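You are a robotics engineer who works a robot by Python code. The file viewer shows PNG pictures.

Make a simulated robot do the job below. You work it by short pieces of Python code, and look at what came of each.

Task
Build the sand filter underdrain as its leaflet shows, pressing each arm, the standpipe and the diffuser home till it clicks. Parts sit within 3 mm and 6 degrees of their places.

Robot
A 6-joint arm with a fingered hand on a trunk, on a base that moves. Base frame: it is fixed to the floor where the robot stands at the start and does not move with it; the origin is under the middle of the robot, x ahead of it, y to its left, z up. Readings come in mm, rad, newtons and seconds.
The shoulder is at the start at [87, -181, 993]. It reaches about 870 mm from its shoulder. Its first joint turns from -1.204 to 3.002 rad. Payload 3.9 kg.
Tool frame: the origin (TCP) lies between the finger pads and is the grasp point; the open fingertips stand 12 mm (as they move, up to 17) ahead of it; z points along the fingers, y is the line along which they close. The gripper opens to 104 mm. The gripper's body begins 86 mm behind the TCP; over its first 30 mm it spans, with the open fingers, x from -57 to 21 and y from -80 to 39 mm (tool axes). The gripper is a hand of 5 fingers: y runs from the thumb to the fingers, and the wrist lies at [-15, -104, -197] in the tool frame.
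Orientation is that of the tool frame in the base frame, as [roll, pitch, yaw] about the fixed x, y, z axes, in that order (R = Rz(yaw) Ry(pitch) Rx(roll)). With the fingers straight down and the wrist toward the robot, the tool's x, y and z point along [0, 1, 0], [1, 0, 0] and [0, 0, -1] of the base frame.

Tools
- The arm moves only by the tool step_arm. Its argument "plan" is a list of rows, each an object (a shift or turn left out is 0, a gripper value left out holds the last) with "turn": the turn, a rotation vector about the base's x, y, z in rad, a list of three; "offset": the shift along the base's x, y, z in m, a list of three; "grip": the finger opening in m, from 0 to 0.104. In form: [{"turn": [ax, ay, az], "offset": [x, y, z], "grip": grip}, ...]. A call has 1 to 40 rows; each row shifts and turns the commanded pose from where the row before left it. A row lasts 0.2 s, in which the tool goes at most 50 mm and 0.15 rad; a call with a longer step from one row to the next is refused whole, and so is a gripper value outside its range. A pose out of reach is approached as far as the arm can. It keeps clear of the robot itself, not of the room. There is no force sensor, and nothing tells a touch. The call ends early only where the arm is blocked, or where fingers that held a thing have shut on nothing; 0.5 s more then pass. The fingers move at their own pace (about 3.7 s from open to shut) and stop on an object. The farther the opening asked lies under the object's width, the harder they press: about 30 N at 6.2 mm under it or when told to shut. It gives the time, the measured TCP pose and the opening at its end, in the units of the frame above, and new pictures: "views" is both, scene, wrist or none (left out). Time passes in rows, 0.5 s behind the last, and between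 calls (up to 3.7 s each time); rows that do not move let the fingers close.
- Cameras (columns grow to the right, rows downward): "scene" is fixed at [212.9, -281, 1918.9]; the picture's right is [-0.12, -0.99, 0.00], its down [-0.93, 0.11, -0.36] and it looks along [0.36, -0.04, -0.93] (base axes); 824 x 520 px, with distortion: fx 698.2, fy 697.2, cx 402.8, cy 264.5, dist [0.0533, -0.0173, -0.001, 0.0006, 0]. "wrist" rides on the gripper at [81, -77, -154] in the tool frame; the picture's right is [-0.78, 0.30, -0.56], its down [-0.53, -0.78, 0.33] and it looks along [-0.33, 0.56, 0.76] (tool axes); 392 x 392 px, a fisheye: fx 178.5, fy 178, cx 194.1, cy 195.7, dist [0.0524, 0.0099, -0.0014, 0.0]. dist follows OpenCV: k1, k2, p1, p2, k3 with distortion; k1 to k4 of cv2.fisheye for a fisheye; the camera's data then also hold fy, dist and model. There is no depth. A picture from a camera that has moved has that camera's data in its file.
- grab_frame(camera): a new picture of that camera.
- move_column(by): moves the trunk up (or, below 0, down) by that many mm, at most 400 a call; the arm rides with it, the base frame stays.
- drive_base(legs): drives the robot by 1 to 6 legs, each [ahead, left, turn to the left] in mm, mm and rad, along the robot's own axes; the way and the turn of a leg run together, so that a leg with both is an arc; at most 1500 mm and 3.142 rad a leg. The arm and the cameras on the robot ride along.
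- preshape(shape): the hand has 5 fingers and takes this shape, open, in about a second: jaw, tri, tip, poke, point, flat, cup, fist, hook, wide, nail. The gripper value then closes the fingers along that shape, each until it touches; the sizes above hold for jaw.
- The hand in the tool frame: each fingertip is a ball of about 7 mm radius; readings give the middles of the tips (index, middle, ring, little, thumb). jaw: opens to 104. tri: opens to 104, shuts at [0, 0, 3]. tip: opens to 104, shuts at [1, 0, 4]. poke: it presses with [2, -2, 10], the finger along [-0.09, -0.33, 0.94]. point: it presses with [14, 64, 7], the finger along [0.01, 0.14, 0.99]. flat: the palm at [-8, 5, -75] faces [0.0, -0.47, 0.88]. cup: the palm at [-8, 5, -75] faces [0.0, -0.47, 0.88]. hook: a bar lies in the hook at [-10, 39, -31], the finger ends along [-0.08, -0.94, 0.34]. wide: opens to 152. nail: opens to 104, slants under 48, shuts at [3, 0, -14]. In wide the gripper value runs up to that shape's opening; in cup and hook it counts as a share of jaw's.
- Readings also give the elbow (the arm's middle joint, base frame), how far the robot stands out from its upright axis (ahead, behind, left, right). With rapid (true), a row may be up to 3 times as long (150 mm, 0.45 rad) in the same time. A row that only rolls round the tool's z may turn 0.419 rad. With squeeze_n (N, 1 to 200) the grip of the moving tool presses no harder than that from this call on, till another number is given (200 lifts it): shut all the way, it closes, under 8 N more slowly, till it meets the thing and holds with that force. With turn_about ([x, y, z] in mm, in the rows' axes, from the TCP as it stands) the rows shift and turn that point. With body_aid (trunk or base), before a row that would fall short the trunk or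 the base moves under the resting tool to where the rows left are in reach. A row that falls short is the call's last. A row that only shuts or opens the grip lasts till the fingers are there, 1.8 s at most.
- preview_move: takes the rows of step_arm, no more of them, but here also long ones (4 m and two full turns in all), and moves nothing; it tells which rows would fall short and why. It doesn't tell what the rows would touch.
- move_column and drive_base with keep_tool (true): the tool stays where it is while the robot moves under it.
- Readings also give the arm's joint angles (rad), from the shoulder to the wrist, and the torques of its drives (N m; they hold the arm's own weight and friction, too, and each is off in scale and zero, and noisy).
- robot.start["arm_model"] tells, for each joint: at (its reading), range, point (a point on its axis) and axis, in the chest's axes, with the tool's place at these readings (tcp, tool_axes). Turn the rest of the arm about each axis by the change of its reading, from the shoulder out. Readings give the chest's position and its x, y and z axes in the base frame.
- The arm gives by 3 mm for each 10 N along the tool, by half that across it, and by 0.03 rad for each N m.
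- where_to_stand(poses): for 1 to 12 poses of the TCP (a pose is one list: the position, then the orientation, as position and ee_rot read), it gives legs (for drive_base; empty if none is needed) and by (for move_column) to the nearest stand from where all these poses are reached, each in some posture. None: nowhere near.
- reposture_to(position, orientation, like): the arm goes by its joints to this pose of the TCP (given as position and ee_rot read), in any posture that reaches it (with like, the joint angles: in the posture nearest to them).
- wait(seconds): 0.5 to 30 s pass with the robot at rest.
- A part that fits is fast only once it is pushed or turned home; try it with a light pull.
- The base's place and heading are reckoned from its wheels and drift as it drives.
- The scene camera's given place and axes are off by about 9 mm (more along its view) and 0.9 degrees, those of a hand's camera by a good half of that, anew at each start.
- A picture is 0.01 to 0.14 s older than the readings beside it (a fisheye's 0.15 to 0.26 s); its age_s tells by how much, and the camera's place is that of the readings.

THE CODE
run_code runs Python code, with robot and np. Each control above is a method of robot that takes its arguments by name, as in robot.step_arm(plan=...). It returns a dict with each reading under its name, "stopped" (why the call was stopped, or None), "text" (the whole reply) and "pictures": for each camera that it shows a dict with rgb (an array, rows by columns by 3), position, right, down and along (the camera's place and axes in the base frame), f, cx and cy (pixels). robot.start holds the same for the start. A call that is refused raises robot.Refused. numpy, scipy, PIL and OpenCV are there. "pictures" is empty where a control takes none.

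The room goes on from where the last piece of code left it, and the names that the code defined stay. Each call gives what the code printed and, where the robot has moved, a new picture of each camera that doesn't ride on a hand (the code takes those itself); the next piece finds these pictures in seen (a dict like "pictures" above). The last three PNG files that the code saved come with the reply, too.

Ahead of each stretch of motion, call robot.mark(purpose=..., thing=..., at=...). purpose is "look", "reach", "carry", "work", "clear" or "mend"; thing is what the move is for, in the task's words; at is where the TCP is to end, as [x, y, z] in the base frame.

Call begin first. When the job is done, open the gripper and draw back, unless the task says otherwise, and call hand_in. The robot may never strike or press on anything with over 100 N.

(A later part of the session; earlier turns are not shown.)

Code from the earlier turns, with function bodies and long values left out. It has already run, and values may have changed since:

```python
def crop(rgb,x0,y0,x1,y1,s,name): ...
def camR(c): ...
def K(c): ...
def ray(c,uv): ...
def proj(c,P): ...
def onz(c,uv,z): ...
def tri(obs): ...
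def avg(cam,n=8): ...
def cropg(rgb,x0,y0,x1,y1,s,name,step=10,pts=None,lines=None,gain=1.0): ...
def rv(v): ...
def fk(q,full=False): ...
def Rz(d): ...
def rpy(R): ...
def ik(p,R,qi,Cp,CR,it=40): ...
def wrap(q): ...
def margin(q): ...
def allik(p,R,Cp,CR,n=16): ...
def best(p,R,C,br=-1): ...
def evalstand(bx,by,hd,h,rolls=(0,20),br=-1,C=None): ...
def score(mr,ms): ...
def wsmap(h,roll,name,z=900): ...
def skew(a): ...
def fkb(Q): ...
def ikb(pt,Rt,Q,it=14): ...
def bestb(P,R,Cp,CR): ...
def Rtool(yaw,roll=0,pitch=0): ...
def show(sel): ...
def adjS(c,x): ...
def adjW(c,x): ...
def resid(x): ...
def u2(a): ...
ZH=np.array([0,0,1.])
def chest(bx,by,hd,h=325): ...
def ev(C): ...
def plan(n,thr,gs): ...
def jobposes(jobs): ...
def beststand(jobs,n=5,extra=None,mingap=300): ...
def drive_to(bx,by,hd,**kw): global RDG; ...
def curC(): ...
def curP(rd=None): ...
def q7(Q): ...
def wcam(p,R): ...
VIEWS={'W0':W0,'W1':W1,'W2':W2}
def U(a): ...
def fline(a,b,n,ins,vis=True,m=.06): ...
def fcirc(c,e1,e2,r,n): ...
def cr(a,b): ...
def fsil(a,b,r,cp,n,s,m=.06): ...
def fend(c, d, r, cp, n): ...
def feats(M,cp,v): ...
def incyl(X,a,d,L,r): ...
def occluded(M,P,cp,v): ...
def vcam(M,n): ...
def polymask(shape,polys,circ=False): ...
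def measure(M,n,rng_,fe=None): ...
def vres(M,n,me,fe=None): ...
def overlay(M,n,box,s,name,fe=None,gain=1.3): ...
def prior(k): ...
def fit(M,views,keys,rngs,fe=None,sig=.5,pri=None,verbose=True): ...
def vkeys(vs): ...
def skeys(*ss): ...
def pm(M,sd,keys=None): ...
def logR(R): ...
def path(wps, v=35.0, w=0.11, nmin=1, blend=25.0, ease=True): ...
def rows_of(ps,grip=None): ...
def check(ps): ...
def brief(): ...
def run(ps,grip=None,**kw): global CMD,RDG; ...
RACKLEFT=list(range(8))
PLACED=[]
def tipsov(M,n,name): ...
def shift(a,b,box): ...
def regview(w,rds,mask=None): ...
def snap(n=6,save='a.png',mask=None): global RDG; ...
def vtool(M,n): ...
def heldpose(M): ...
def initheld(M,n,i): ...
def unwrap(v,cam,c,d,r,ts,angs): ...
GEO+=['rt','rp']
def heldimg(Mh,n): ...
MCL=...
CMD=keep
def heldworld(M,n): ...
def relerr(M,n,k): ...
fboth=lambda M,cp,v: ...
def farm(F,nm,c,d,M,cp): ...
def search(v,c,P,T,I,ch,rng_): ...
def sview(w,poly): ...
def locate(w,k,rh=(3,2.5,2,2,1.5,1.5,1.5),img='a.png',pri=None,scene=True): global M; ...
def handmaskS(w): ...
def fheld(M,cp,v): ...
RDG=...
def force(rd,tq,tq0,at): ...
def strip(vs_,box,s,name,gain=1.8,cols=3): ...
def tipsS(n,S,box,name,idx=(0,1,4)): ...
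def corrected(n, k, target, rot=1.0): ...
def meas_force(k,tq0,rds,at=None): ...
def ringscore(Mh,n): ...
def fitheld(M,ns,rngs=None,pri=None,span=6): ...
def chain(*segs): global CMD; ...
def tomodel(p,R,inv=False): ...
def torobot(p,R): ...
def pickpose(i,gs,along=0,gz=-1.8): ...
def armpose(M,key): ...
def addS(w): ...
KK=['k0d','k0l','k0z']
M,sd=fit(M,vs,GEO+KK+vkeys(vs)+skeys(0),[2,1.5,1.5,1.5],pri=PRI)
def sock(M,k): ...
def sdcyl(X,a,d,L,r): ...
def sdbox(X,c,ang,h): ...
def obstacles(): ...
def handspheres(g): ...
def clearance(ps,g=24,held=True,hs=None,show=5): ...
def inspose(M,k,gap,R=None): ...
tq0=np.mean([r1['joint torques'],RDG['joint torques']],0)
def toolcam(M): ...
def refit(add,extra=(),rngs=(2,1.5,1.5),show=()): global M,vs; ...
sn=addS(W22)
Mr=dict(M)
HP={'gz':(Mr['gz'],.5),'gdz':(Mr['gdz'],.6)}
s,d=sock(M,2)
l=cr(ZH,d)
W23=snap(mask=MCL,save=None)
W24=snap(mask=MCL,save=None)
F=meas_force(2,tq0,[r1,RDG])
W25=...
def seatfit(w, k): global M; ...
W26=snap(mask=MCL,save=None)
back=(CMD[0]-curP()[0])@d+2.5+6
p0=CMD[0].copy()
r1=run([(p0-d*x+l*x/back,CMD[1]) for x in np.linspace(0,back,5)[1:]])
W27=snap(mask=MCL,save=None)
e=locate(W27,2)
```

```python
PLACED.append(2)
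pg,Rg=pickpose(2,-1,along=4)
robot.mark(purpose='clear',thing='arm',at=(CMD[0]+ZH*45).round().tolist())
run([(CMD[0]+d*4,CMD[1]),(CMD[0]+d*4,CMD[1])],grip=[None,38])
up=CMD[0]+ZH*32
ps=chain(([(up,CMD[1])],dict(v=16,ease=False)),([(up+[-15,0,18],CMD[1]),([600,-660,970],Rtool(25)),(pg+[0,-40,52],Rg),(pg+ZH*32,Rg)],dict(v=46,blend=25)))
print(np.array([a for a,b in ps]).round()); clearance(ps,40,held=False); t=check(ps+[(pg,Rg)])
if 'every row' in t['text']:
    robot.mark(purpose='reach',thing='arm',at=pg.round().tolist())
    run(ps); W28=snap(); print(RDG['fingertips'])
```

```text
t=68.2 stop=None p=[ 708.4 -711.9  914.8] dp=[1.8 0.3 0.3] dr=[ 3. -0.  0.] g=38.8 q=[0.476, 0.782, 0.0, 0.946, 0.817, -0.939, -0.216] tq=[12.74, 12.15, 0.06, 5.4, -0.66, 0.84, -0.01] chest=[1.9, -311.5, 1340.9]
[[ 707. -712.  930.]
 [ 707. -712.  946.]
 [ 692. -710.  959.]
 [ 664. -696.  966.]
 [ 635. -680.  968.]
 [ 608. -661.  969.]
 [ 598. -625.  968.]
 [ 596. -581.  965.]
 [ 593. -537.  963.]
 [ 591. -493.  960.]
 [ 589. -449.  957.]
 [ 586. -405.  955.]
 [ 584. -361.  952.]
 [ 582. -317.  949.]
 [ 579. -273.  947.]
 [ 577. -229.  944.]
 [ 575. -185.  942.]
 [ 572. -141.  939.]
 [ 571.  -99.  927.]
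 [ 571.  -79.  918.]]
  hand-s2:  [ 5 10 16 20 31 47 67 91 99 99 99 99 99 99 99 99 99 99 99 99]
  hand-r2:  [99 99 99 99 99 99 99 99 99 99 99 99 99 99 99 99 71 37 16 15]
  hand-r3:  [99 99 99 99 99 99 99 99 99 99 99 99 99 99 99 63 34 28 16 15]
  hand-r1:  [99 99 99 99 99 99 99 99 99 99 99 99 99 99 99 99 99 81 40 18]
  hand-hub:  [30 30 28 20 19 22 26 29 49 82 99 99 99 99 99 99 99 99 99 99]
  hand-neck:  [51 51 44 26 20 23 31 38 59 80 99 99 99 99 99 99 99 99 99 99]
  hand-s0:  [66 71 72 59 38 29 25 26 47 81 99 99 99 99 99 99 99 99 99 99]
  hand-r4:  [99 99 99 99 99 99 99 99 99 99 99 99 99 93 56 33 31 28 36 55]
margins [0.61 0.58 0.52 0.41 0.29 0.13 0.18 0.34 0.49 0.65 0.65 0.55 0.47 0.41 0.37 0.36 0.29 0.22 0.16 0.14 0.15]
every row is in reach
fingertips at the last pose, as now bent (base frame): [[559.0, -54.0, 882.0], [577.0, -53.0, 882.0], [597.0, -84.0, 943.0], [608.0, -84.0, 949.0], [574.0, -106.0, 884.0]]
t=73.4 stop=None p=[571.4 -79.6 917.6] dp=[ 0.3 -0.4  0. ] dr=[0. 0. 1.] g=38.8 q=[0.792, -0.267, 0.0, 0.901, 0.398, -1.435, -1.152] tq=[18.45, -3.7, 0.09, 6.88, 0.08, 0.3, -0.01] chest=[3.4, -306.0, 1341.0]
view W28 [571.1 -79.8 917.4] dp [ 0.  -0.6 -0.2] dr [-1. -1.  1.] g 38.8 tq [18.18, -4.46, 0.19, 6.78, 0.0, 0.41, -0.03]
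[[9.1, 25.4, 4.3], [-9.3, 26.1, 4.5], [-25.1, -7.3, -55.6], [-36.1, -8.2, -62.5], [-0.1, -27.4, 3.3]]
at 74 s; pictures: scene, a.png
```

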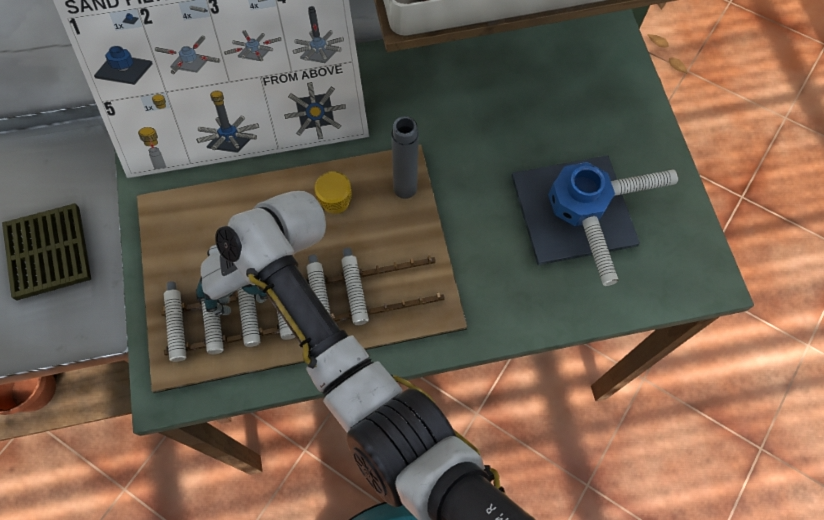

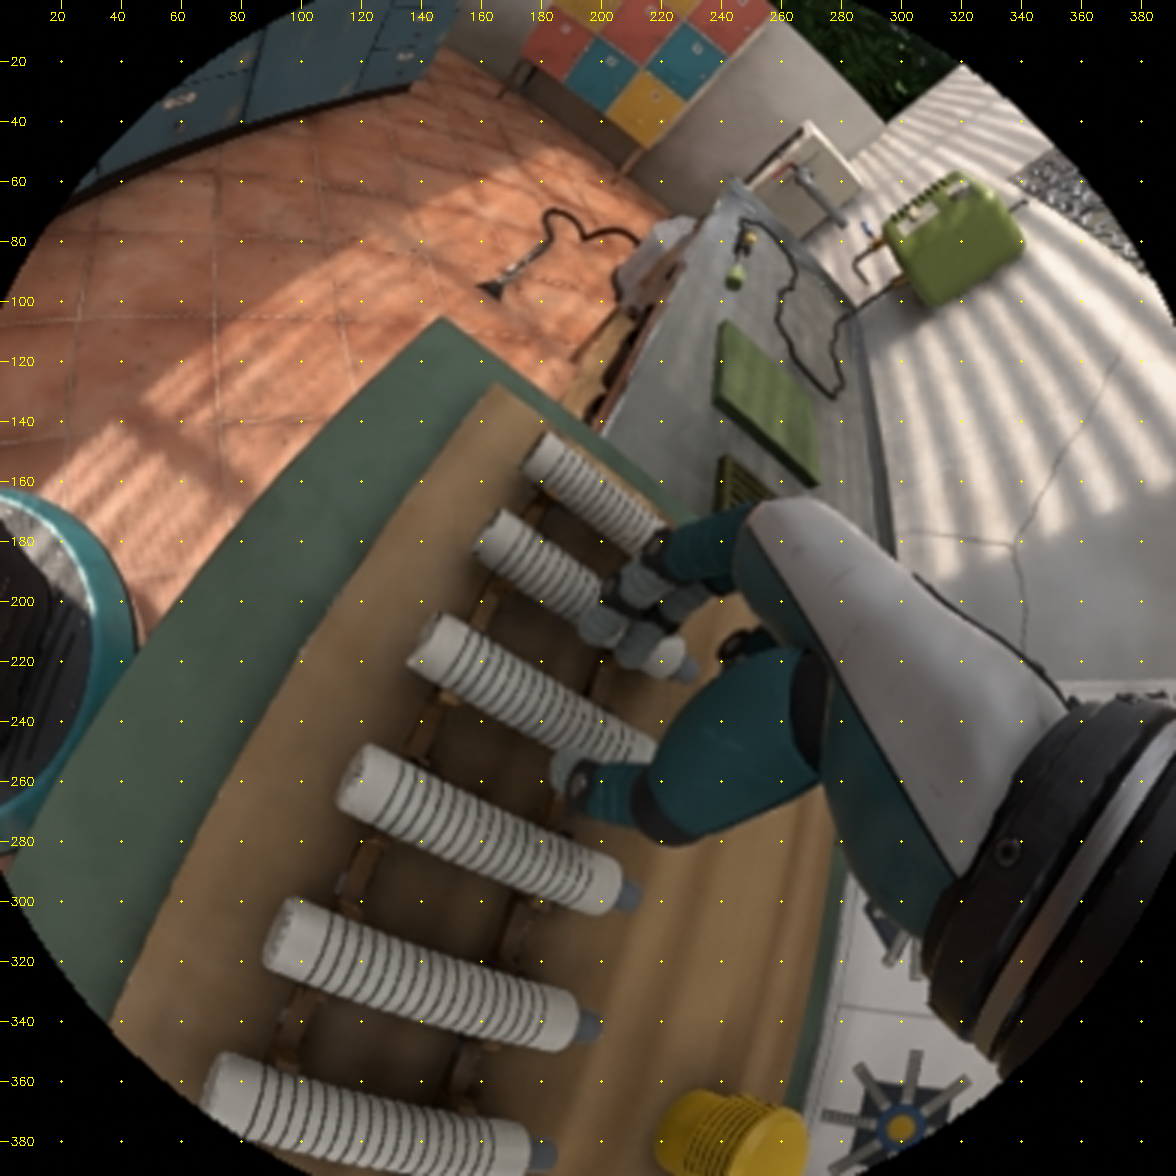

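```python
_feats0=feats; _occ0=occluded; EP=0
def Mep(M,v):
    ep=VIEWS[v['wv']].get('ep',EP) if 'wv' in v else v.get('ep',EP); Mv=dict(M)
    if ep!=EP: Mv.update(hx=M[f'e{ep}x'],hy=M[f'e{ep}y'],ha=M[f'e{ep}a'])
    Mv['pa']=Mv['ha']; return Mv
def feats(M,cp,v): return _feats0(Mep(M,v),cp,v)
def occluded(M,P,cp,v): return _occ0(Mep(M,v),P,cp,v)
def newepoch(keepnew):
    global EP
    for n,v in VIEWS.items():
        if n not in keepnew: v.setdefault('ep',EP)
    M.update({f'e{EP}x':M['hx'],f'e{EP}y':M['hy'],f'e{EP}a':M['ha']}); KK.extend([f'e{EP}x',f'e{EP}y',f'e{EP}a']); EP+=1
def hubS(sn,rngs=(4,3,2.5,2,1.5,1.5)):
    def fe(M,cp,v): return {k:f for k,f in feats(M,cp,v).items() if k[0] in 'ph' or (k[0]=='s' and k[1]!='p')}
    Mh,sd=fit(M,[sn],['hx','hy','ha'],rngs,fe=fe); print('hub by scene',[round(float(Mh[k]-M[k]),2) for k in sd]); return {k:Mh[k] for k in sd}
GEO.remove('pa')
hubS('SW20')
newepoch(['W28']); sn=addS(W28); M.update(k2d=1.2,k2z=1.0,k2l=0); KK+=['k2d','k2l']
M.update(hubS(sn))
M,sd=fit(M,['W28'],vkeys(['W28']),[4,3,2,1.5]); pm(M,sd)
sd=refit(['W28',sn]); HELD=2; Mr=dict(M); initheld(Mr,'W28',2)
```

```text
{'SW20': (282, 0.17)}
hub by scene [-0.05, 0.08, 0.04]
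{'SW28': (324, 0.19)}
hub by scene [-0.79, 1.62, -0.31]
{'W28': (986, 0.15)}
W28_0=1.04(0.042)  W28_1=0.41(0.06)  W28_2=0.59(0.088)  W28_3=0.0008(0.00084)  W28_4=0.0033(0.00087)  W28_5=-0.0011(0.00038)
Traceback (most recent call last):
  File "code70", line 22, in <module>
    sd=refit(['W28',sn]); HELD=2; Mr=dict(M); initheld(Mr,'W28',2)
  File "code65", line 9, in refit
    pm(M,sd,['hx','hy','ha','pa','ap','zt','zb','zs','zn','az','al','rp']+KK+['W'+i for i in '012345']+vkeys(add)+list(show)); return sd
    ~~^^^^^^^^^^^^^^^^^^^^^^^^^^^^^^^^^^^^^^^^^^^^^^^^^^^^^^^^^^^^^^^^^^^^^^^^^^^^^^^^^^^^^^^^^^^^^^^^^^^^^^^^^^^^^^^^^^^^^^^
  File "code26", line 33, in pm
    def pm(M,sd,keys=None): print('  '.join(f'{k}={M[k]:.{4 if sd[k]<.02 else 2}f}({sd[k]:.2g})' for k in (keys or sd)))
                                  ~~~~~~~~~^^^^^^^^^^^^^^^^^^^^^^^^^^^^^^^^^^^^^^^^^^^^^^^^^^^^^^^^^^^^^^^^^^^^^^^^^^^^
  File "code26", line 33, in <genexpr>
    def pm(M,sd,keys=None): print('  '.join(f'{k}={M[k]:.{4 if sd[k]<.02 else 2}f}({sd[k]:.2g})' for k in (keys or sd)))
                                                               ~~^^^
KeyError: 'pa'
at 74 s; pictures: none, as the robot has not moved
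```

```python
def pm(M,sd,keys=None): print('  '.join(f'{k}={M[k]:.{4 if sd[k]<.02 else 2}f}({sd[k]:.2g})' for k in (keys or sd) if k in sd))
sd=refit(['W28',sn],rngs=[1.5]); HELD=2; Mr=dict(M); initheld(Mr,'W28',2)
def grasp(w,i,gs,along=4):
    # from the view w above arm i: go down, close, and measure the arm in the hand
    global M,HELD,HP,Mr
    HELD=i; pg,Rg=pickpose(i,gs,along,gz=-2.0); pv,Rv=torobot(*vtool(M,w['name'])); dp=.6*(pv-w['cmd'][0]); print('tracking error',(pv-w['cmd'][0]).round(1))
    pg=pg-Rg[:,1]*.6-dp
    robot.mark(purpose='reach',thing='arm',at=pg.round().tolist())
    z0=CMD[0][2]-pg[2]; ps=[(pg+ZH*z0*f,Rg) for f in (.7,.35,.1,0,0)]
    run(ps,grip=[None,None,None,None,0]); RACKLEFT.remove(i)
    w=snap(mask=MCL,save=None); w['onrack']=True; n=w['name']; print(RDG['fingertips'])
    w['occ']=[armpose(M,('r',i))]; M,sd=fit(M,[n],vkeys([n]),[4,3,2,1.5],verbose=False); initheld(M,n,i); Mr=dict(M)
    HP={'gz':(M['gz'],.5),'gdz':(M['gdz'],.6)}; locate(w,None,pri=HP); return w
W29=grasp(W28,2,-1)
```

```text
hx=697.11(0.28)  hy=-621.68(0.28)  ha=5.43(0.095)  ap=44.88(0.062)  zt=936.49(2.7)  zb=896.97(2.7)  zs=916.34(2.7)  zn=960.37(2.7)  az=887.20(2.7)  al=108.34(0.14)  rp=4.9867(0.0044)  k0d=1.23(0.1)  k0l=-0.06(0.1)  k0z=1.03(0.16)  e0x=697.90(0.27)  e0y=-623.27(0.26)  e0a=5.77(0.062)  k2d=0.77(0.41)  k2l=-0.00(0.26)  W0=-3.66(1.5)  W1=-3.27(0.94)  W2=-1.28(2.1)  W3=0.0111(0.00072)  W4=-0.0008(0.00064)  W5=-0.0110(0.00079)  W28_0=0.20(0.4)  W28_1=0.12(0.4)  W28_2=0.49(0.18)  W28_3=0.0007(0.001)  W28_4=0.0024(0.0011)  W28_5=-0.0010(0.00073)
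rack pose in hand [np.float64(4.74), np.float64(0.4), np.float64(30.67), np.float64(0.07), np.float64(-0.08)]
tracking error [ 0.2 -0.5  0.3]
t=77.4 stop=None p=[570.4 -80.3 886.1] dp=[-0.  -0.7  1.1] dr=[-1. -2. -0.] g=20.3 q=[0.805, -0.253, 0.0, 0.777, 0.422, -1.335, -1.204] tq=[18.03, -3.99, 0.23, 7.06, -0.17, 0.12, 0.05] chest=[3.6, -305.7, 1341.0]
view W29 [570.4 -80.5 885.8] dp [ 0.  -0.9  0.8] dr [-1. -1.  0.] g 20.3 tq [18.13, -3.79, 0.25, 6.99, -0.12, 0.16, 0.07]
[[9.6, 16.9, 4.2], [-9.6, 17.5, 3.4], [-24.8, -5.8, -65.2], [-36.0, -6.2, -69.8], [0.5, -15.6, 1.6]]
rack pose in hand [np.float64(4.47), np.float64(1.79), np.float64(-1.68), np.float64(0.05), np.float64(-0.11)]
{'W29': (746, 0.11)}
W29_0=0.73(0.041)  W29_1=-0.50(0.043)  W29_2=-0.34(0.078)  W29_3=0.0006(0.00085)  W29_4=0.0024(0.00095)  W29_5=-0.0010(0.00041)
starts [(103, -0.4), (103, -0.4), (200, 4.7), (200, 4.7), (200, 4.7), (114, 9.6), (114, 9.6)]
{'W29': (91, 0.09), 'SW29': (62, 0.11)}
gx=4.73(0.11)  gy=0.84(0.15)  gz=-2.43(0.2)  gdy=-0.01(0.25)  gdz=0.43(0.24)
   tip [-65.26   0.84  -1.94]
at 78 s; pictures: scene, a.png
```

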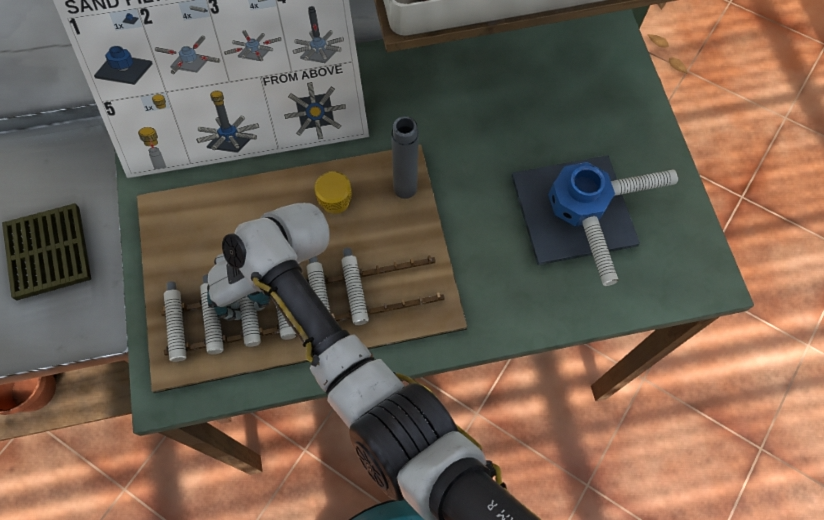

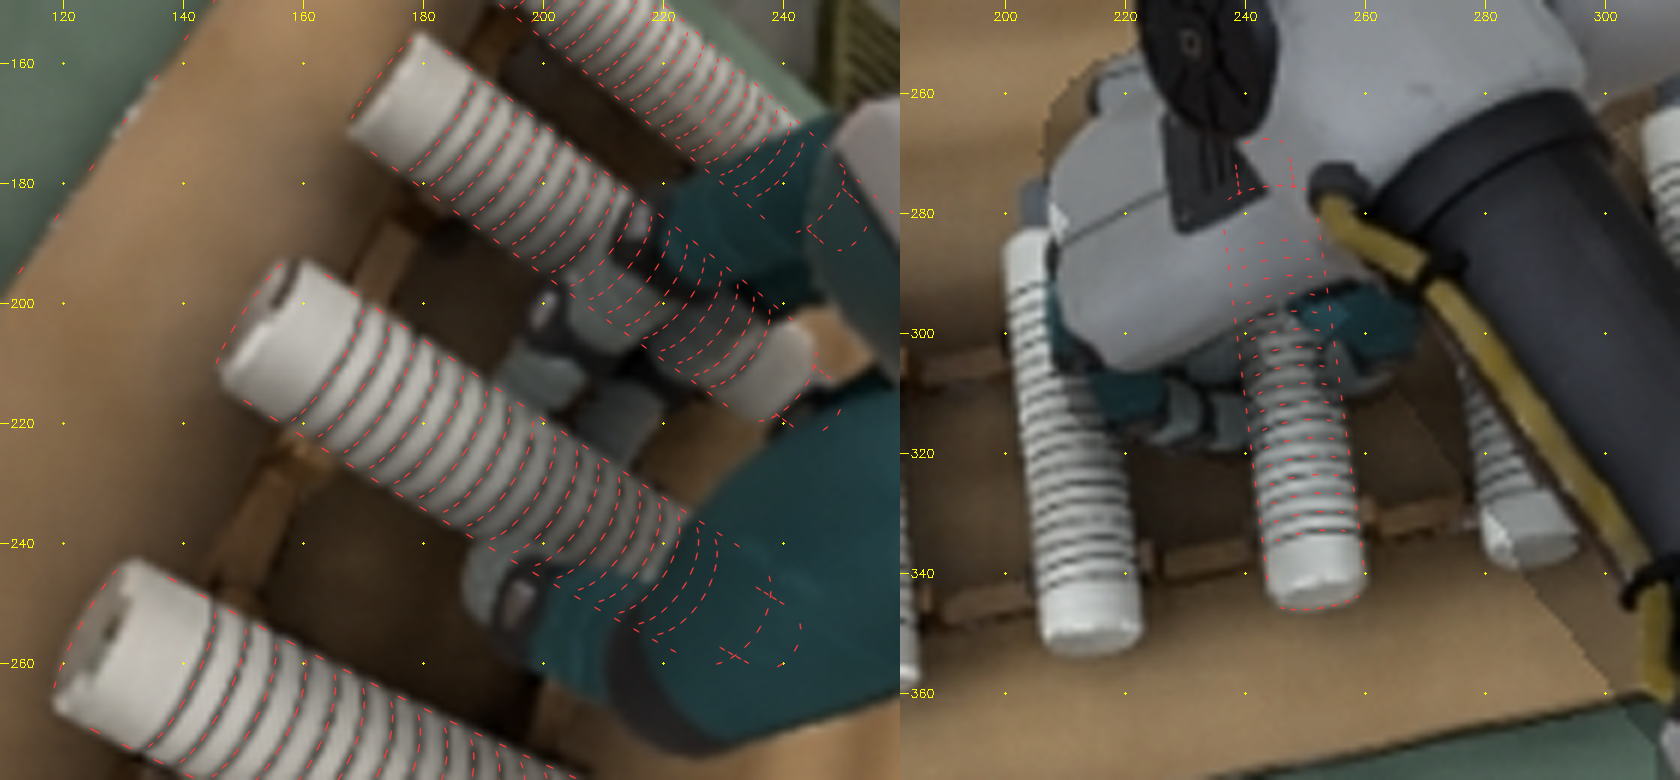

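```python
k=-2; p,R=inspose(M,k,4.5); s,d=sock(M,k); l=cr(ZH,d)
ps=chain(([(CMD[0]+[0,0,24],CMD[1])],dict(v=12,ease=False)),
 ([(CMD[0]+[0,-5,48],CMD[1]),([600,-300,940],Rtool(55)),(p-d*45+ZH*10+l*-15,R),(p-d*9,R)],dict(v=45,w=.13,blend=15)),([(p,R)],dict(v=5,ease=False)))
print(np.array([a for a,b in ps]).round()); clearance(ps); t=check(ps)
if 'every row' in t['text']:
    robot.mark(purpose='carry',thing='arm',at=p.round().tolist())
    r1=run(ps); W30=snap(mask=MCL,save='b.png'); print(RDG['fingertips']); tq0=np.mean([r1['joint torques'],RDG['joint torques']],0)
    HP={'gz':(M['gz'],.5),'gdz':(M['gdz']*.5,.5)}; e=locate(W30,k,pri=HP); print(shift(W29,W30,(160,205,190,228)),shift(W29,W30,(196,224,218,240)))
```

```text
[[ 570.  -80.  897.]
 [ 570.  -80.  909.]
 [ 571.  -86.  927.]
 [ 575. -120.  934.]
 [ 581. -159.  935.]
 [ 586. -197.  937.]
 [ 591. -235.  938.]
 [ 596. -273.  939.]
 [ 603. -307.  939.]
 [ 612. -331.  937.]
 [ 622. -355.  935.]
 [ 632. -379.  933.]
 [ 641. -403.  930.]
 [ 651. -427.  928.]
 [ 661. -450.  926.]
 [ 675. -480.  920.]
 [ 685. -499.  915.]
 [ 685. -503.  915.]
 [ 685. -508.  915.]]
  part-hub:  [99 99 99 99 99 99 99 99 99 99 99 99 99 88 62 31 11  6  2]
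  hand-r3:  [ 6 15 21 20 23 27 51 84 99 99 99 99 99 99 99 99 99 99 99]
  hand-table:  [ 6 18 32 47 52 53 54 55 56 54 52 50 47 45 43 37 32 32 32]
  part-table:  [ 8 20 34 49 54 55 56 57 58 56 54 52 50 48 45 39 34 34 34]
  hand-r1:  [11 17 25 46 79 99 99 99 99 99 99 99 99 99 99 99 99 99 99]
  hand-r4:  [49 55 61 46 25 24 25 39 68 96 99 99 99 99 99 99 99 99 99]
  part-r3:  [32 34 37 25 25 31 51 78 99 99 99 99 99 99 99 99 99 99 99]
  part-neck:  [99 99 99 99 99 99 99 99 99 99 99 99 99 99 83 52 33 29 25]
margins [0.15 0.14 0.14 0.18 0.24 0.3  0.37 0.45 0.52 0.56 0.6  0.64 0.67 0.7  0.72 0.77 0.81 0.82 0.83]
every row is in reach
fingertips at the last pose, as now bent (base frame): [[701.0, -497.0, 912.0], [703.0, -515.0, 913.0], [682.0, -533.0, 981.0], [682.0, -545.0, 986.0], [669.0, -509.0, 914.0]]
t=82.2 stop=None p=[ 685.  -508.7  914. ] dp=[-0.4 -1.  -0.7] dr=[1. 1. 5.] g=18.6 q=[0.356, 0.426, 0.0, 1.414, 0.278, -1.147, 0.199] tq=[13.66, 7.42, 0.11, 6.64, -0.75, 0.81, -0.05] chest=[3.1, -307.8, 1340.6]
view W30 [ 685.4 -508.7  914. ] dp [-0.  -1.1 -0.7] dr [1. 1. 5.] g 18.6 tq [13.77, 7.14, -0.04, 7.03, -0.87, 0.82, 0.0]
[[8.9, 16.1, 3.4], [-9.9, 16.1, 3.1], [-24.8, -3.9, -65.9], [-36.6, -5.1, -69.0], [-0.4, -16.5, 1.7]]
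{'W30': (316, 0.17)}
W30_0=-0.20(0.086)  W30_1=-0.25(0.11)  W30_2=-0.05(0.12)  W30_3=0.0001(0.0012)  W30_4=0.0001(0.0013)  W30_5=0.0029(0.00066)
starts [(77, -0.3), (77, -0.3), (130, 4.5), (130, 4.5), (130, 4.5), (72, 9.4), (72, 9.4)]
{'W30': (98, 0.09), 'SW30': (4, 0.21)}
gx=4.51(0.11)  gy=-0.11(0.18)  gz=-2.25(0.21)  gdy=0.24(0.27)  gdz=-0.12(0.22)
   tip [-65.48   0.15  -2.38]
tip rel socket (in,left,up) [-3.   -0.49 -0.35] axis deg (left,up) [0.68 0.45]
[-0.442  0.979] [-0.061  0.686]
at 83 s; pictures: scene, b.png, a.png
```

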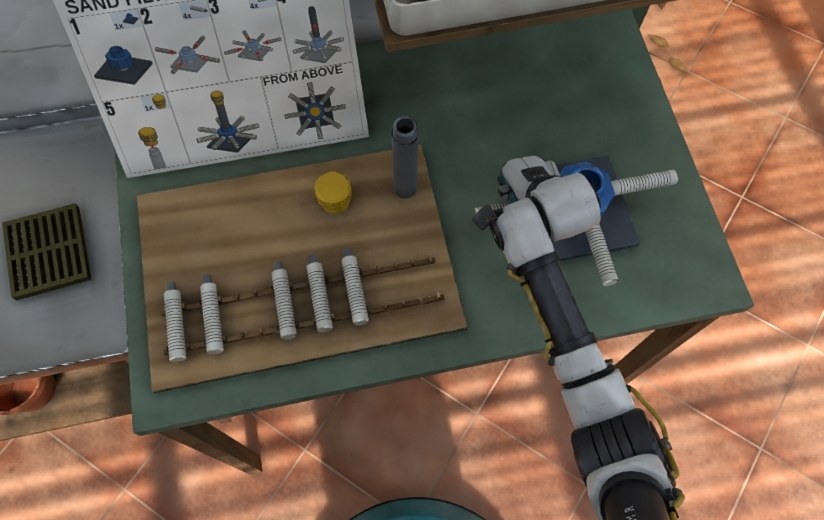

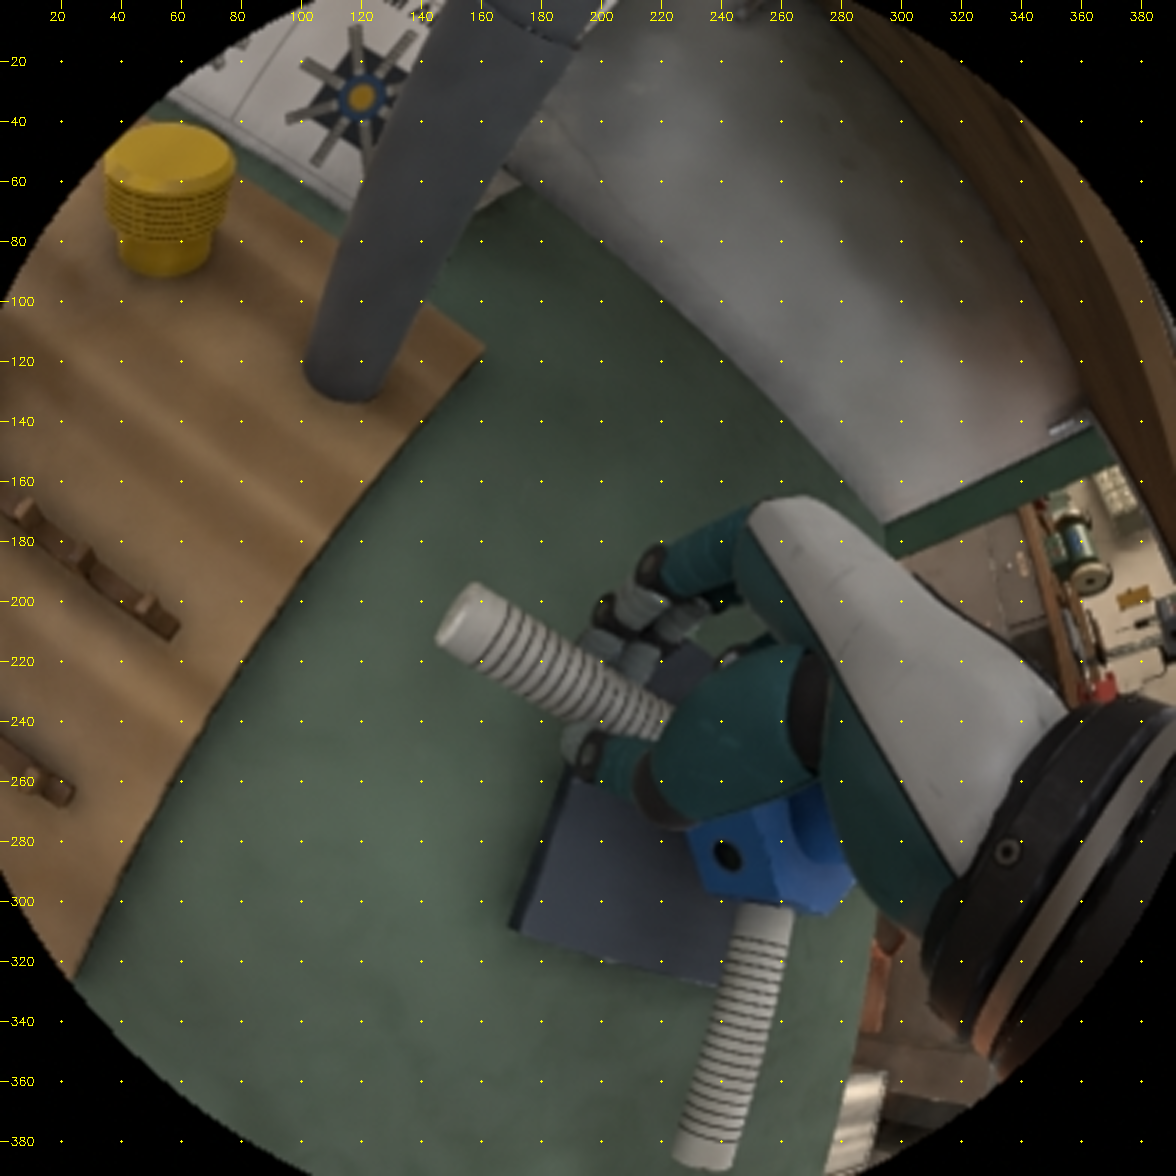

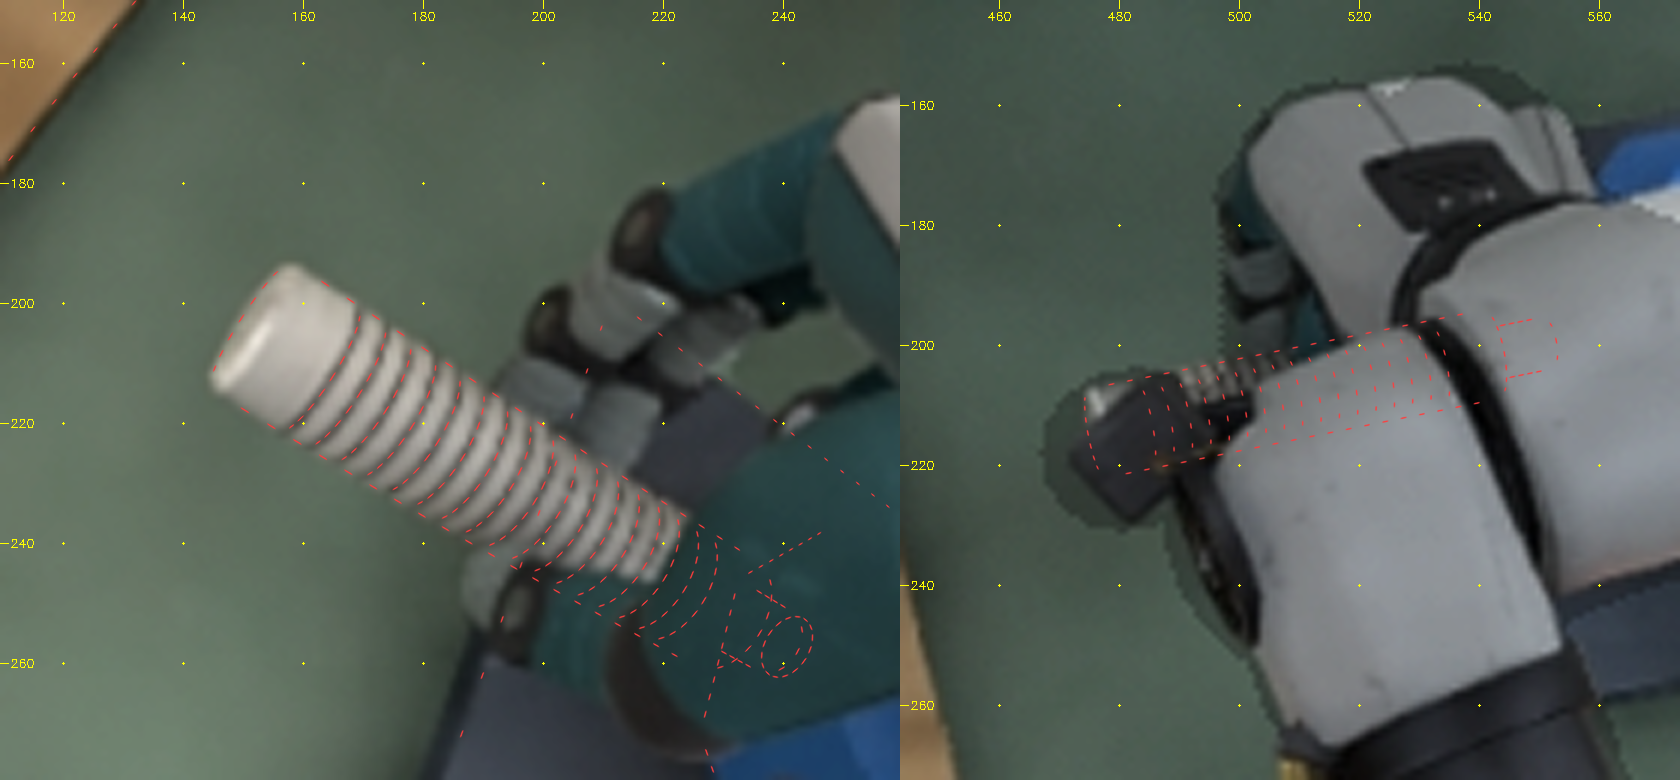

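```python
MCL=polymask((392,392),[[(188,214),(196,196),(213,176),(262,160),(392,230),(392,392),(330,350),(310,318),(286,298),(272,278),(268,265),(228,280),(192,264),(184,250),(185,237),(197,235),(215,240),(218,235),(189,219)]],True)
MNAR=polymask((392,392),[[(189,205),(197,190),(215,172),(262,160),(392,230),(392,392),(330,350),(310,318),(286,298),(272,278),(268,266),(228,286),(190,276),(178,258),(180,245),(195,244),(214,248),(232,214),(222,215),(214,226),(192,218)]],True)
W30['mask']=MCL; e=locate(W30,k,pri=HP,img=None)
def enter(k,e,up=.25):
    s,d=sock(M,k); d=torobot(s,np.eye(3))[1]@d; l=cr(ZH,d)
    robot.mark(purpose='work',thing='arm',at=(CMD[0]+d*(14.6-e[0])).round().tolist())
    if e[0]<-2.4 or np.hypot(e[1],e[2]-up)>.9:
        p0=CMD[0]-l*e[1]-ZH*(e[2]-up); a=max(0,-1.7-e[0])
        run([(p0+d*a*f,CMD[1]) for f in (.6,1)]); w=snap(mask=MCL,save=None); e=locate(w,k,pri=HP,img=None)
        if np.hypot(e[1],e[2]-up)>1.3: print('still off'); return False,e,w
    p0=CMD[0]-l*e[1]*.8-ZH*(e[2]-up)*.8; a=2.5-e[0]
    r1=run([(p0+d*a*f,CMD[1]) for f in (.15,.38,.62,1)]); w=snap(mask=MCL,save=None); e=locate(w,k,pri=HP); F=meas_force(k,tq0,[r1,RDG])
    return bool(e[0]>.7 and F[0]>-2),e,w
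def press(k,e,over=9.5):
    s,d=sock(M,k); d=torobot(s,np.eye(3))[1]@d; D=14.6-e[0]; p0=CMD[0].copy()
    r1=run([(p0+d*x,CMD[1]) for x in list(np.linspace(0,D,4)[1:])+[D+over*.4,D+over*.75,D+over]])
    w=snap(mask=MCL,save=None); Mh=seatfit(w,k); F=meas_force(k,tq0,[r1,RDG],at=[0,0,0]); return Mh[f'k{k}d'],F,w
def pull(k,back):
    s,d=sock(M,k); d=torobot(s,np.eye(3))[1]@d; p0=CMD[0].copy()
    robot.mark(purpose='work',thing='arm',at=(p0-d*back).round().tolist())
    r1=run([(p0-d*x,CMD[1]) for x in np.linspace(0,back,5)[1:]])
    w=snap(mask=MCL,save=None); Mh=seatfit(w,k); F=meas_force(k,tq0,[r1,RDG],at=[0,0,0]); e=locate(w,k,img='b.png'); return Mh[f'k{k}d'],F,w
ok,e,w=enter(k,e)
if ok:
    dd,F,w=press(k,e)
    if F[0]<-9.5: pull(k,13.5)
```

```text
{'W30': (317, 0.17)}
W30_0=-0.20(0.086)  W30_1=-0.25(0.11)  W30_2=-0.03(0.12)  W30_3=-0.0001(0.0011)  W30_4=0.0000(0.0013)  W30_5=0.0029(0.00066)
starts [(77, -0.3), (76, -0.3), (-20, 1.7), (130, 4.5), (130, 4.5), (72, 9.4), (72, 9.4)]
{'W30': (98, 0.1), 'SW30': (4, 0.22)}
gx=4.51(0.11)  gy=-0.11(0.18)  gz=-2.25(0.21)  gdy=0.23(0.27)  gdz=-0.12(0.22)
   tip [-65.48   0.15  -2.39]
tip rel socket (in,left,up) [-3.01 -0.5  -0.32] axis deg (left,up) [0.69 0.46]
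t=83.4 stop=None p=[ 685.7 -508.7  915.3] dp=[-0.4  0.2  0. ] dr=[1. 1. 5.] g=18.6 q=[0.356, 0.429, 0.0, 1.414, 0.281, -1.148, 0.197] tq=[13.77, 7.38, 0.0, 6.94, -0.79, 0.89, -0.01] chest=[3.1, -307.7, 1340.6]
view W31 [ 685.9 -509.5  915.1] dp [-0.2 -0.6 -0.2] dr [1. 0. 5.] g 18.3 tq [13.67, 6.92, -0.06, 6.93, -0.84, 0.84, 0.0]
{'W31': (316, 0.16)}
W31_0=-0.07(0.083)  W31_1=-0.49(0.11)  W31_2=0.02(0.12)  W31_3=-0.0000(0.0011)  W31_4=-0.0001(0.0013)  W31_5=0.0029(0.00063)
starts [(76, -0.3), (76, -0.2), (123, 4.5), (122, 4.5), (123, 4.6), (69, 9.4), (69, 9.4)]
{'W31': (97, 0.09), 'SW31': (4, 0.27)}
gx=4.58(0.13)  gy=-0.24(0.18)  gz=-2.35(0.22)  gdy=0.20(0.27)  gdz=-0.04(0.24)
   tip [-65.41  -0.02  -2.4 ]
tip rel socket (in,left,up) [-2.   -0.19  0.79] axis deg (left,up) [0.64 0.39]
t=85.4 stop=None p=[ 686.4 -514.7  915.9] dp=[-0.2 -1.3  1.1] dr=[1. 1. 5.] g=18.1 q=[0.356, 0.442, 0.0, 1.41, 0.293, -1.145, 0.195] tq=[14.36, 6.81, -0.06, 6.85, -0.93, 1.02, -0.04] chest=[3.0, -307.8, 1340.6]
view W32 [ 686.9 -514.6  915.8] dp [ 0.3 -1.2  1. ] dr [1. 1. 6.] g 18.1 tq [14.01, 6.68, 0.3, 7.03, -0.85, 1.01, -0.03]
{'W32': (315, 0.16)}
W32_0=-0.27(0.082)  W32_1=0.02(0.12)  W32_2=-0.13(0.12)  W32_3=0.0005(0.0011)  W32_4=-0.0000(0.0013)  W32_5=0.0017(0.00064)
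starts [(80, -0.7), (80, -0.5), (120, 4.4), (122, 4.5), (123, 4.5), (72, 8.9), (72, 8.9)]
{'W32': (95, 0.08), 'SW32': (3, 0.15)}
gx=4.54(0.13)  gy=-0.02(0.19)  gz=-2.50(0.22)  gdy=0.45(0.28)  gdz=1.39(0.24)
   tip [-65.43   0.48  -0.93]
tip rel socket (in,left,up) [ 2.65  0.64 -0.1 ] axis deg (left,up) [ 0.83 -0.96]
force on part (in,left,up) [ 0.1 -0.6 -0.3]
t=87.4 stop=None p=[ 687.2 -527.5  915.8] dp=[-1.5  7.2  1. ] dr=[10.  0. 10.] g=18.1 q=[0.347, 0.483, 0.0, 1.396, 0.351, -1.122, 0.183] tq=[12.5, 15.26, 0.13, 4.52, -3.23, 0.56, -0.4] chest=[2.1, -307.2, 1340.7]
view W33 [ 687.9 -527.7  915.4] dp [-0.8  7.   0.6] dr [11.  0. 10.] g 18.1 tq [12.78, 15.53, 0.37, 4.57, -3.32, 0.38, -0.41]
{'W33': (98, 0.09), 'SW33': (6, 0.18)}
k-2d=2.07(0.034)  k-2l=0.14(0.34)  k-2y=0.05(0.24)
force on part (in,left,up) [-12.   -0.6  -0.3]
t=89.0 stop=None p=[ 687.9 -526.   914.8] dp=[ 0.5 -4.7 -0. ] dr=[-1.  1.  1.] g=17.5 q=[0.351, 0.461, 0.0, 1.407, 0.309, -1.136, 0.194] tq=[13.99, 4.39, 0.24, 8.41, 0.09, 0.61, 0.13] chest=[3.4, -310.8, 1340.9]
view W34 [ 687.6 -525.7  915.1] dp [ 0.2 -4.4  0.2] dr [-3.  1.  0.] g 17.5 tq [14.1, 3.42, -0.05, 8.78, 0.36, 0.89, 0.18]
{'W34': (96, 0.1), 'SW34': (5, 0.18)}
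k-2d=2.03(0.034)  k-2l=0.19(0.34)  k-2y=0.22(0.24)
force on part (in,left,up) [ 5.7  3.2 -2.7]
{'W34': (316, 0.14)}
W34_0=-0.19(0.075)  W34_1=0.03(0.12)  W34_2=0.06(0.12)  W34_3=-0.0002(0.0012)  W34_4=-0.0011(0.0013)  W34_5=0.0027(0.00063)
starts [(73, -0.5), (74, 0.9), (121, 4.4), (128, 4.8), (128, 4.8), (83, 9.1), (83, 9.2)]
{'W34': (97, 0.09), 'SW34': (5, 0.2)}
gx=4.76(0.13)  gy=0.45(0.18)  gz=-2.31(0.24)  gdy=0.22(0.27)  gdz=1.38(0.25)
   tip [-65.21   0.69  -0.75]
tip rel socket (in,left,up) [13.54  0.33 -0.53] axis deg (left,up) [ 0.38 -0.67]
at 90 s; pictures: scene, a.png, b.png
```

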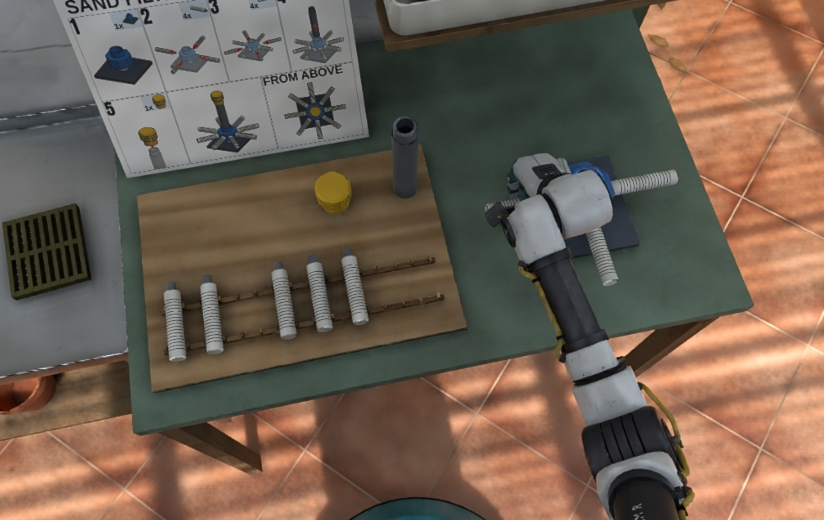

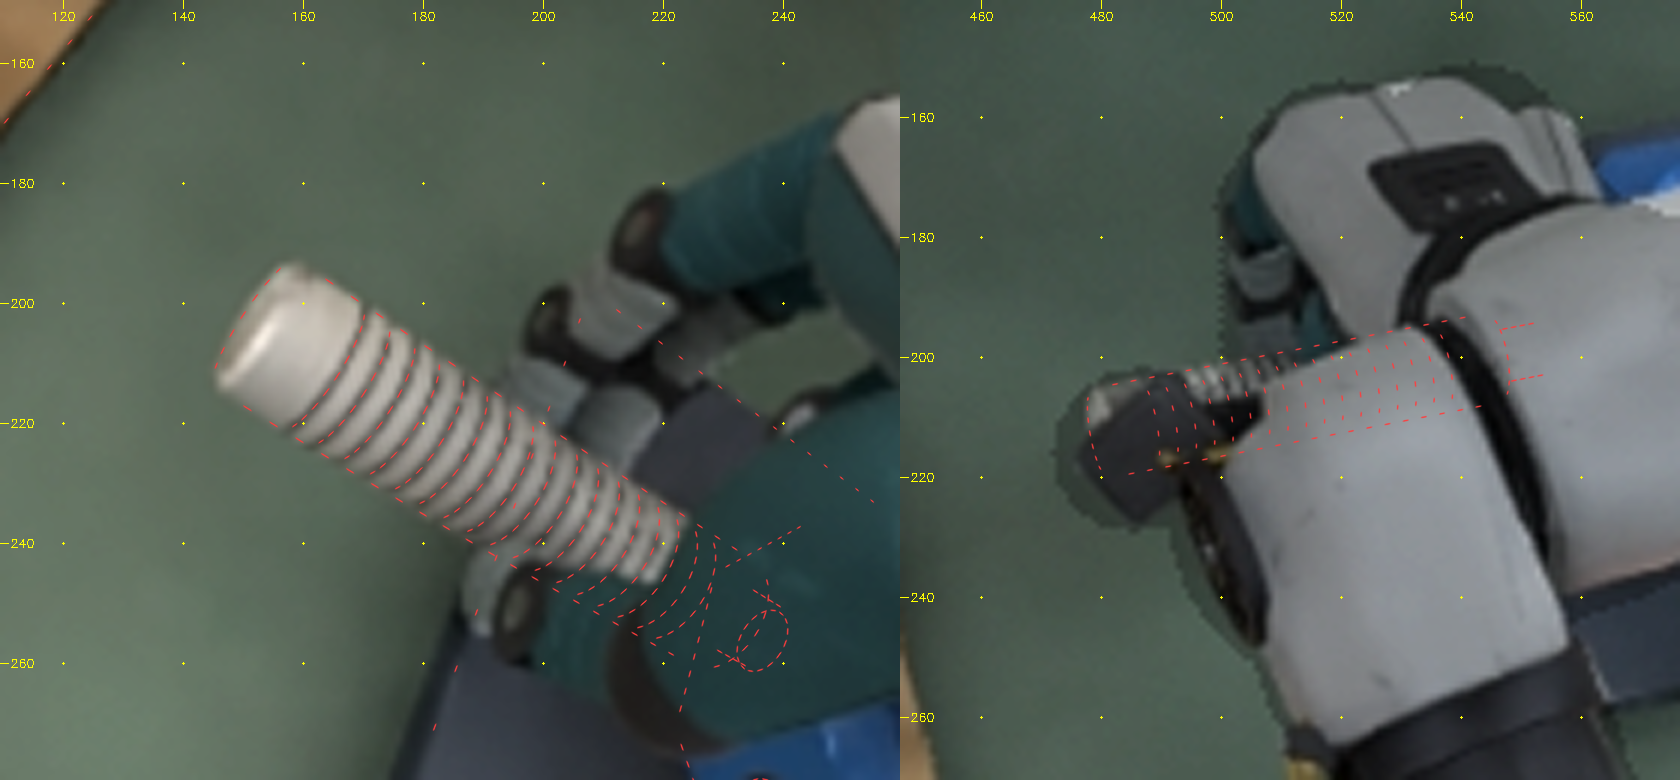

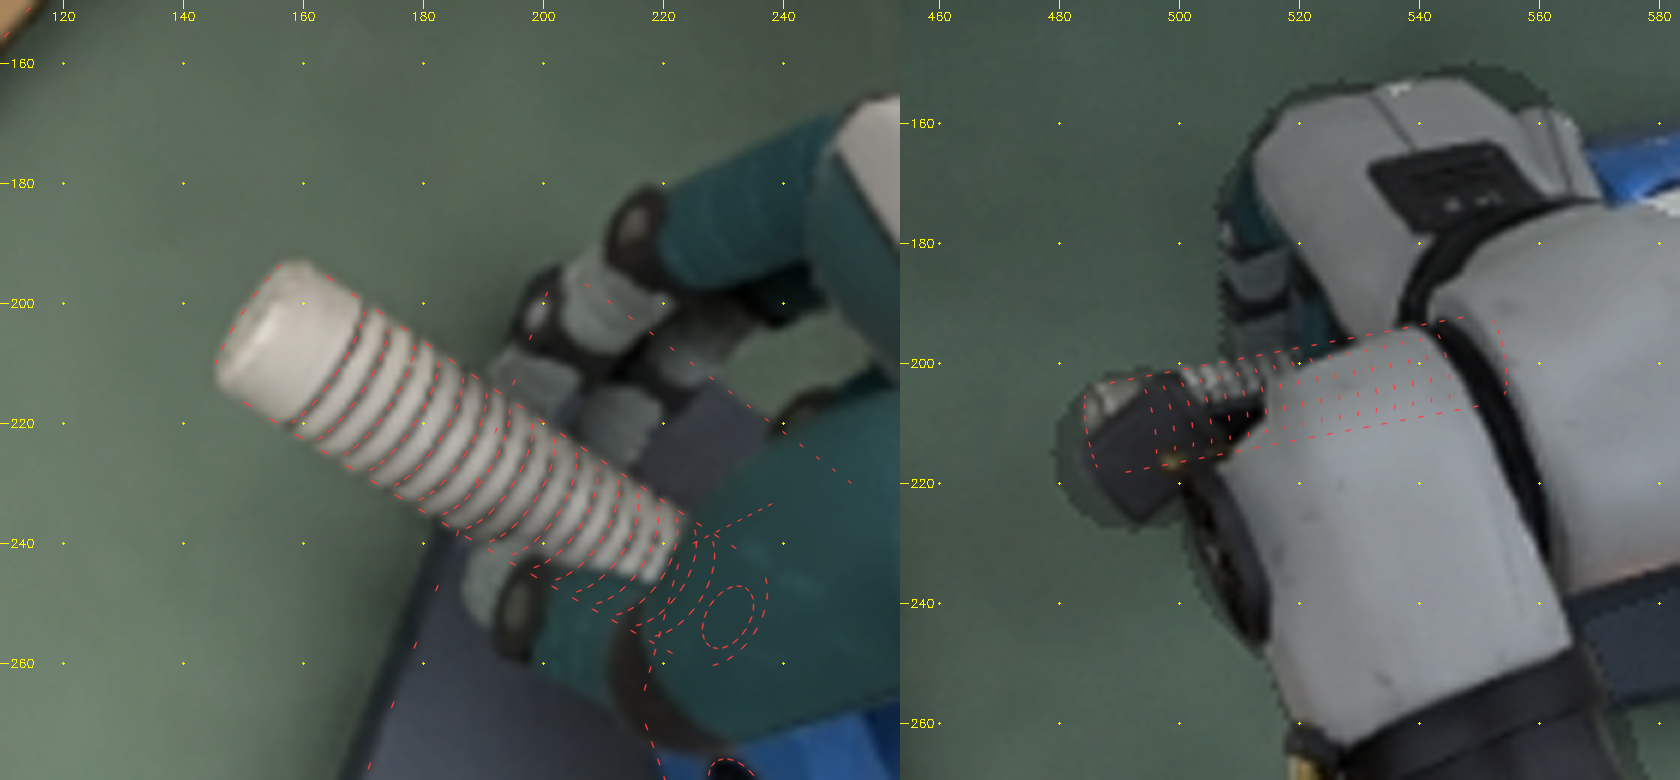

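```python
def fhub(M,cp,v): return {k:f for k,f in feats(M,cp,v).items() if k[0] in 'ph' or (k[0]=='s' and k[1]!='p')}
for n,kk in(('W33',-2),('W34',-2),('W27',2),('W17',0)):
    w=VIEWS[n]; keep=w['arms']; w['arms']=[a for a in keep if a!=('s',kk)]+[('s',kk)]; w['occ']=[]
    for z in (1.0,.4):
        Mh=dict(M); Mh[f'k{kk}d']=1.6
        for q in(0,2,-2): Mh[f'k{q}z']=z
        Mh,sd=fit(Mh,[n],vkeys([n])+[f'k{kk}d',f'k{kk}l'],[2,2,1.5,1.5],fe=fhub,pri={f'{n}_{i}':(0,2 if i<3 else .003) for i in range(6)},verbose=False); print(n,z,end=' '); pm(Mh,sd)
    w['arms']=keep
overlay(M,'W34',(150,230,300,392),7,'a.png')
Mh=dict(M); Mh.update({'k-2d':1.2,'k-2z':1.}); VIEWS['SW34']['arms']=VIEWS['SW34']['arms']+[('s',-2)]; overlay(Mh,'SW34',(475,190,525,225),22,'b.png')
```

```text
W33 1.0 W33_0=0.53(0.21)  W33_1=-0.14(0.29)  W33_2=-0.45(0.3)  W33_3=-0.0000(0.0025)  W33_4=-0.0023(0.0021)  W33_5=0.0006(0.0022)  k-2d=1.67(0.29)  k-2l=0.37(0.33)
W33 0.4 W33_0=0.71(0.21)  W33_1=-0.41(0.29)  W33_2=-0.91(0.3)  W33_3=0.0002(0.0025)  W33_4=-0.0033(0.0021)  W33_5=-0.0011(0.0022)  k-2d=1.33(0.29)  k-2l=0.66(0.33)
W34 1.0 W34_0=0.00(0.21)  W34_1=-0.26(0.29)  W34_2=-0.05(0.3)  W34_3=-0.0009(0.0024)  W34_4=-0.0023(0.0021)  W34_5=0.0008(0.0021)  k-2d=1.78(0.29)  k-2l=0.03(0.33)
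W34 0.4 W34_0=0.17(0.21)  W34_1=-0.52(0.29)  W34_2=-0.50(0.3)  W34_3=-0.0005(0.0025)  W34_4=-0.0033(0.0021)  W34_5=-0.0007(0.0021)  k-2d=1.44(0.29)  k-2l=0.31(0.33)
W27 1.0 W27_0=0.03(0.085)  W27_1=-1.43(0.07)  W27_2=0.43(0.16)  W27_3=-0.0015(0.0013)  W27_4=0.0005(0.0013)  W27_5=0.0051(0.00092)  k2d=1.29(0.13)  k2l=-0.14(0.21)
W27 0.4 W27_0=0.09(0.086)  W27_1=-1.42(0.071)  W27_2=0.28(0.16)  W27_3=-0.0011(0.0013)  W27_4=-0.0017(0.0014)  W27_5=0.0051(0.00093)  k2d=1.51(0.13)  k2l=-0.42(0.21)
W17 1.0 W17_0=-0.36(0.11)  W17_1=-0.17(0.27)  W17_2=0.14(0.29)  W17_3=0.0009(0.0022)  W17_4=0.0023(0.0016)  W17_5=-0.0005(0.0022)  k0d=1.17(0.19)  k0l=-0.25(0.28)
W17 0.4 W17_0=-0.36(0.11)  W17_1=-0.20(0.27)  W17_2=0.06(0.29)  W17_3=0.0008(0.0022)  W17_4=0.0020(0.0016)  W17_5=-0.0004(0.0022)  k0d=1.40(0.19)  k0l=-0.58(0.28)
at 90 s; pictures: a.png, b.png
```

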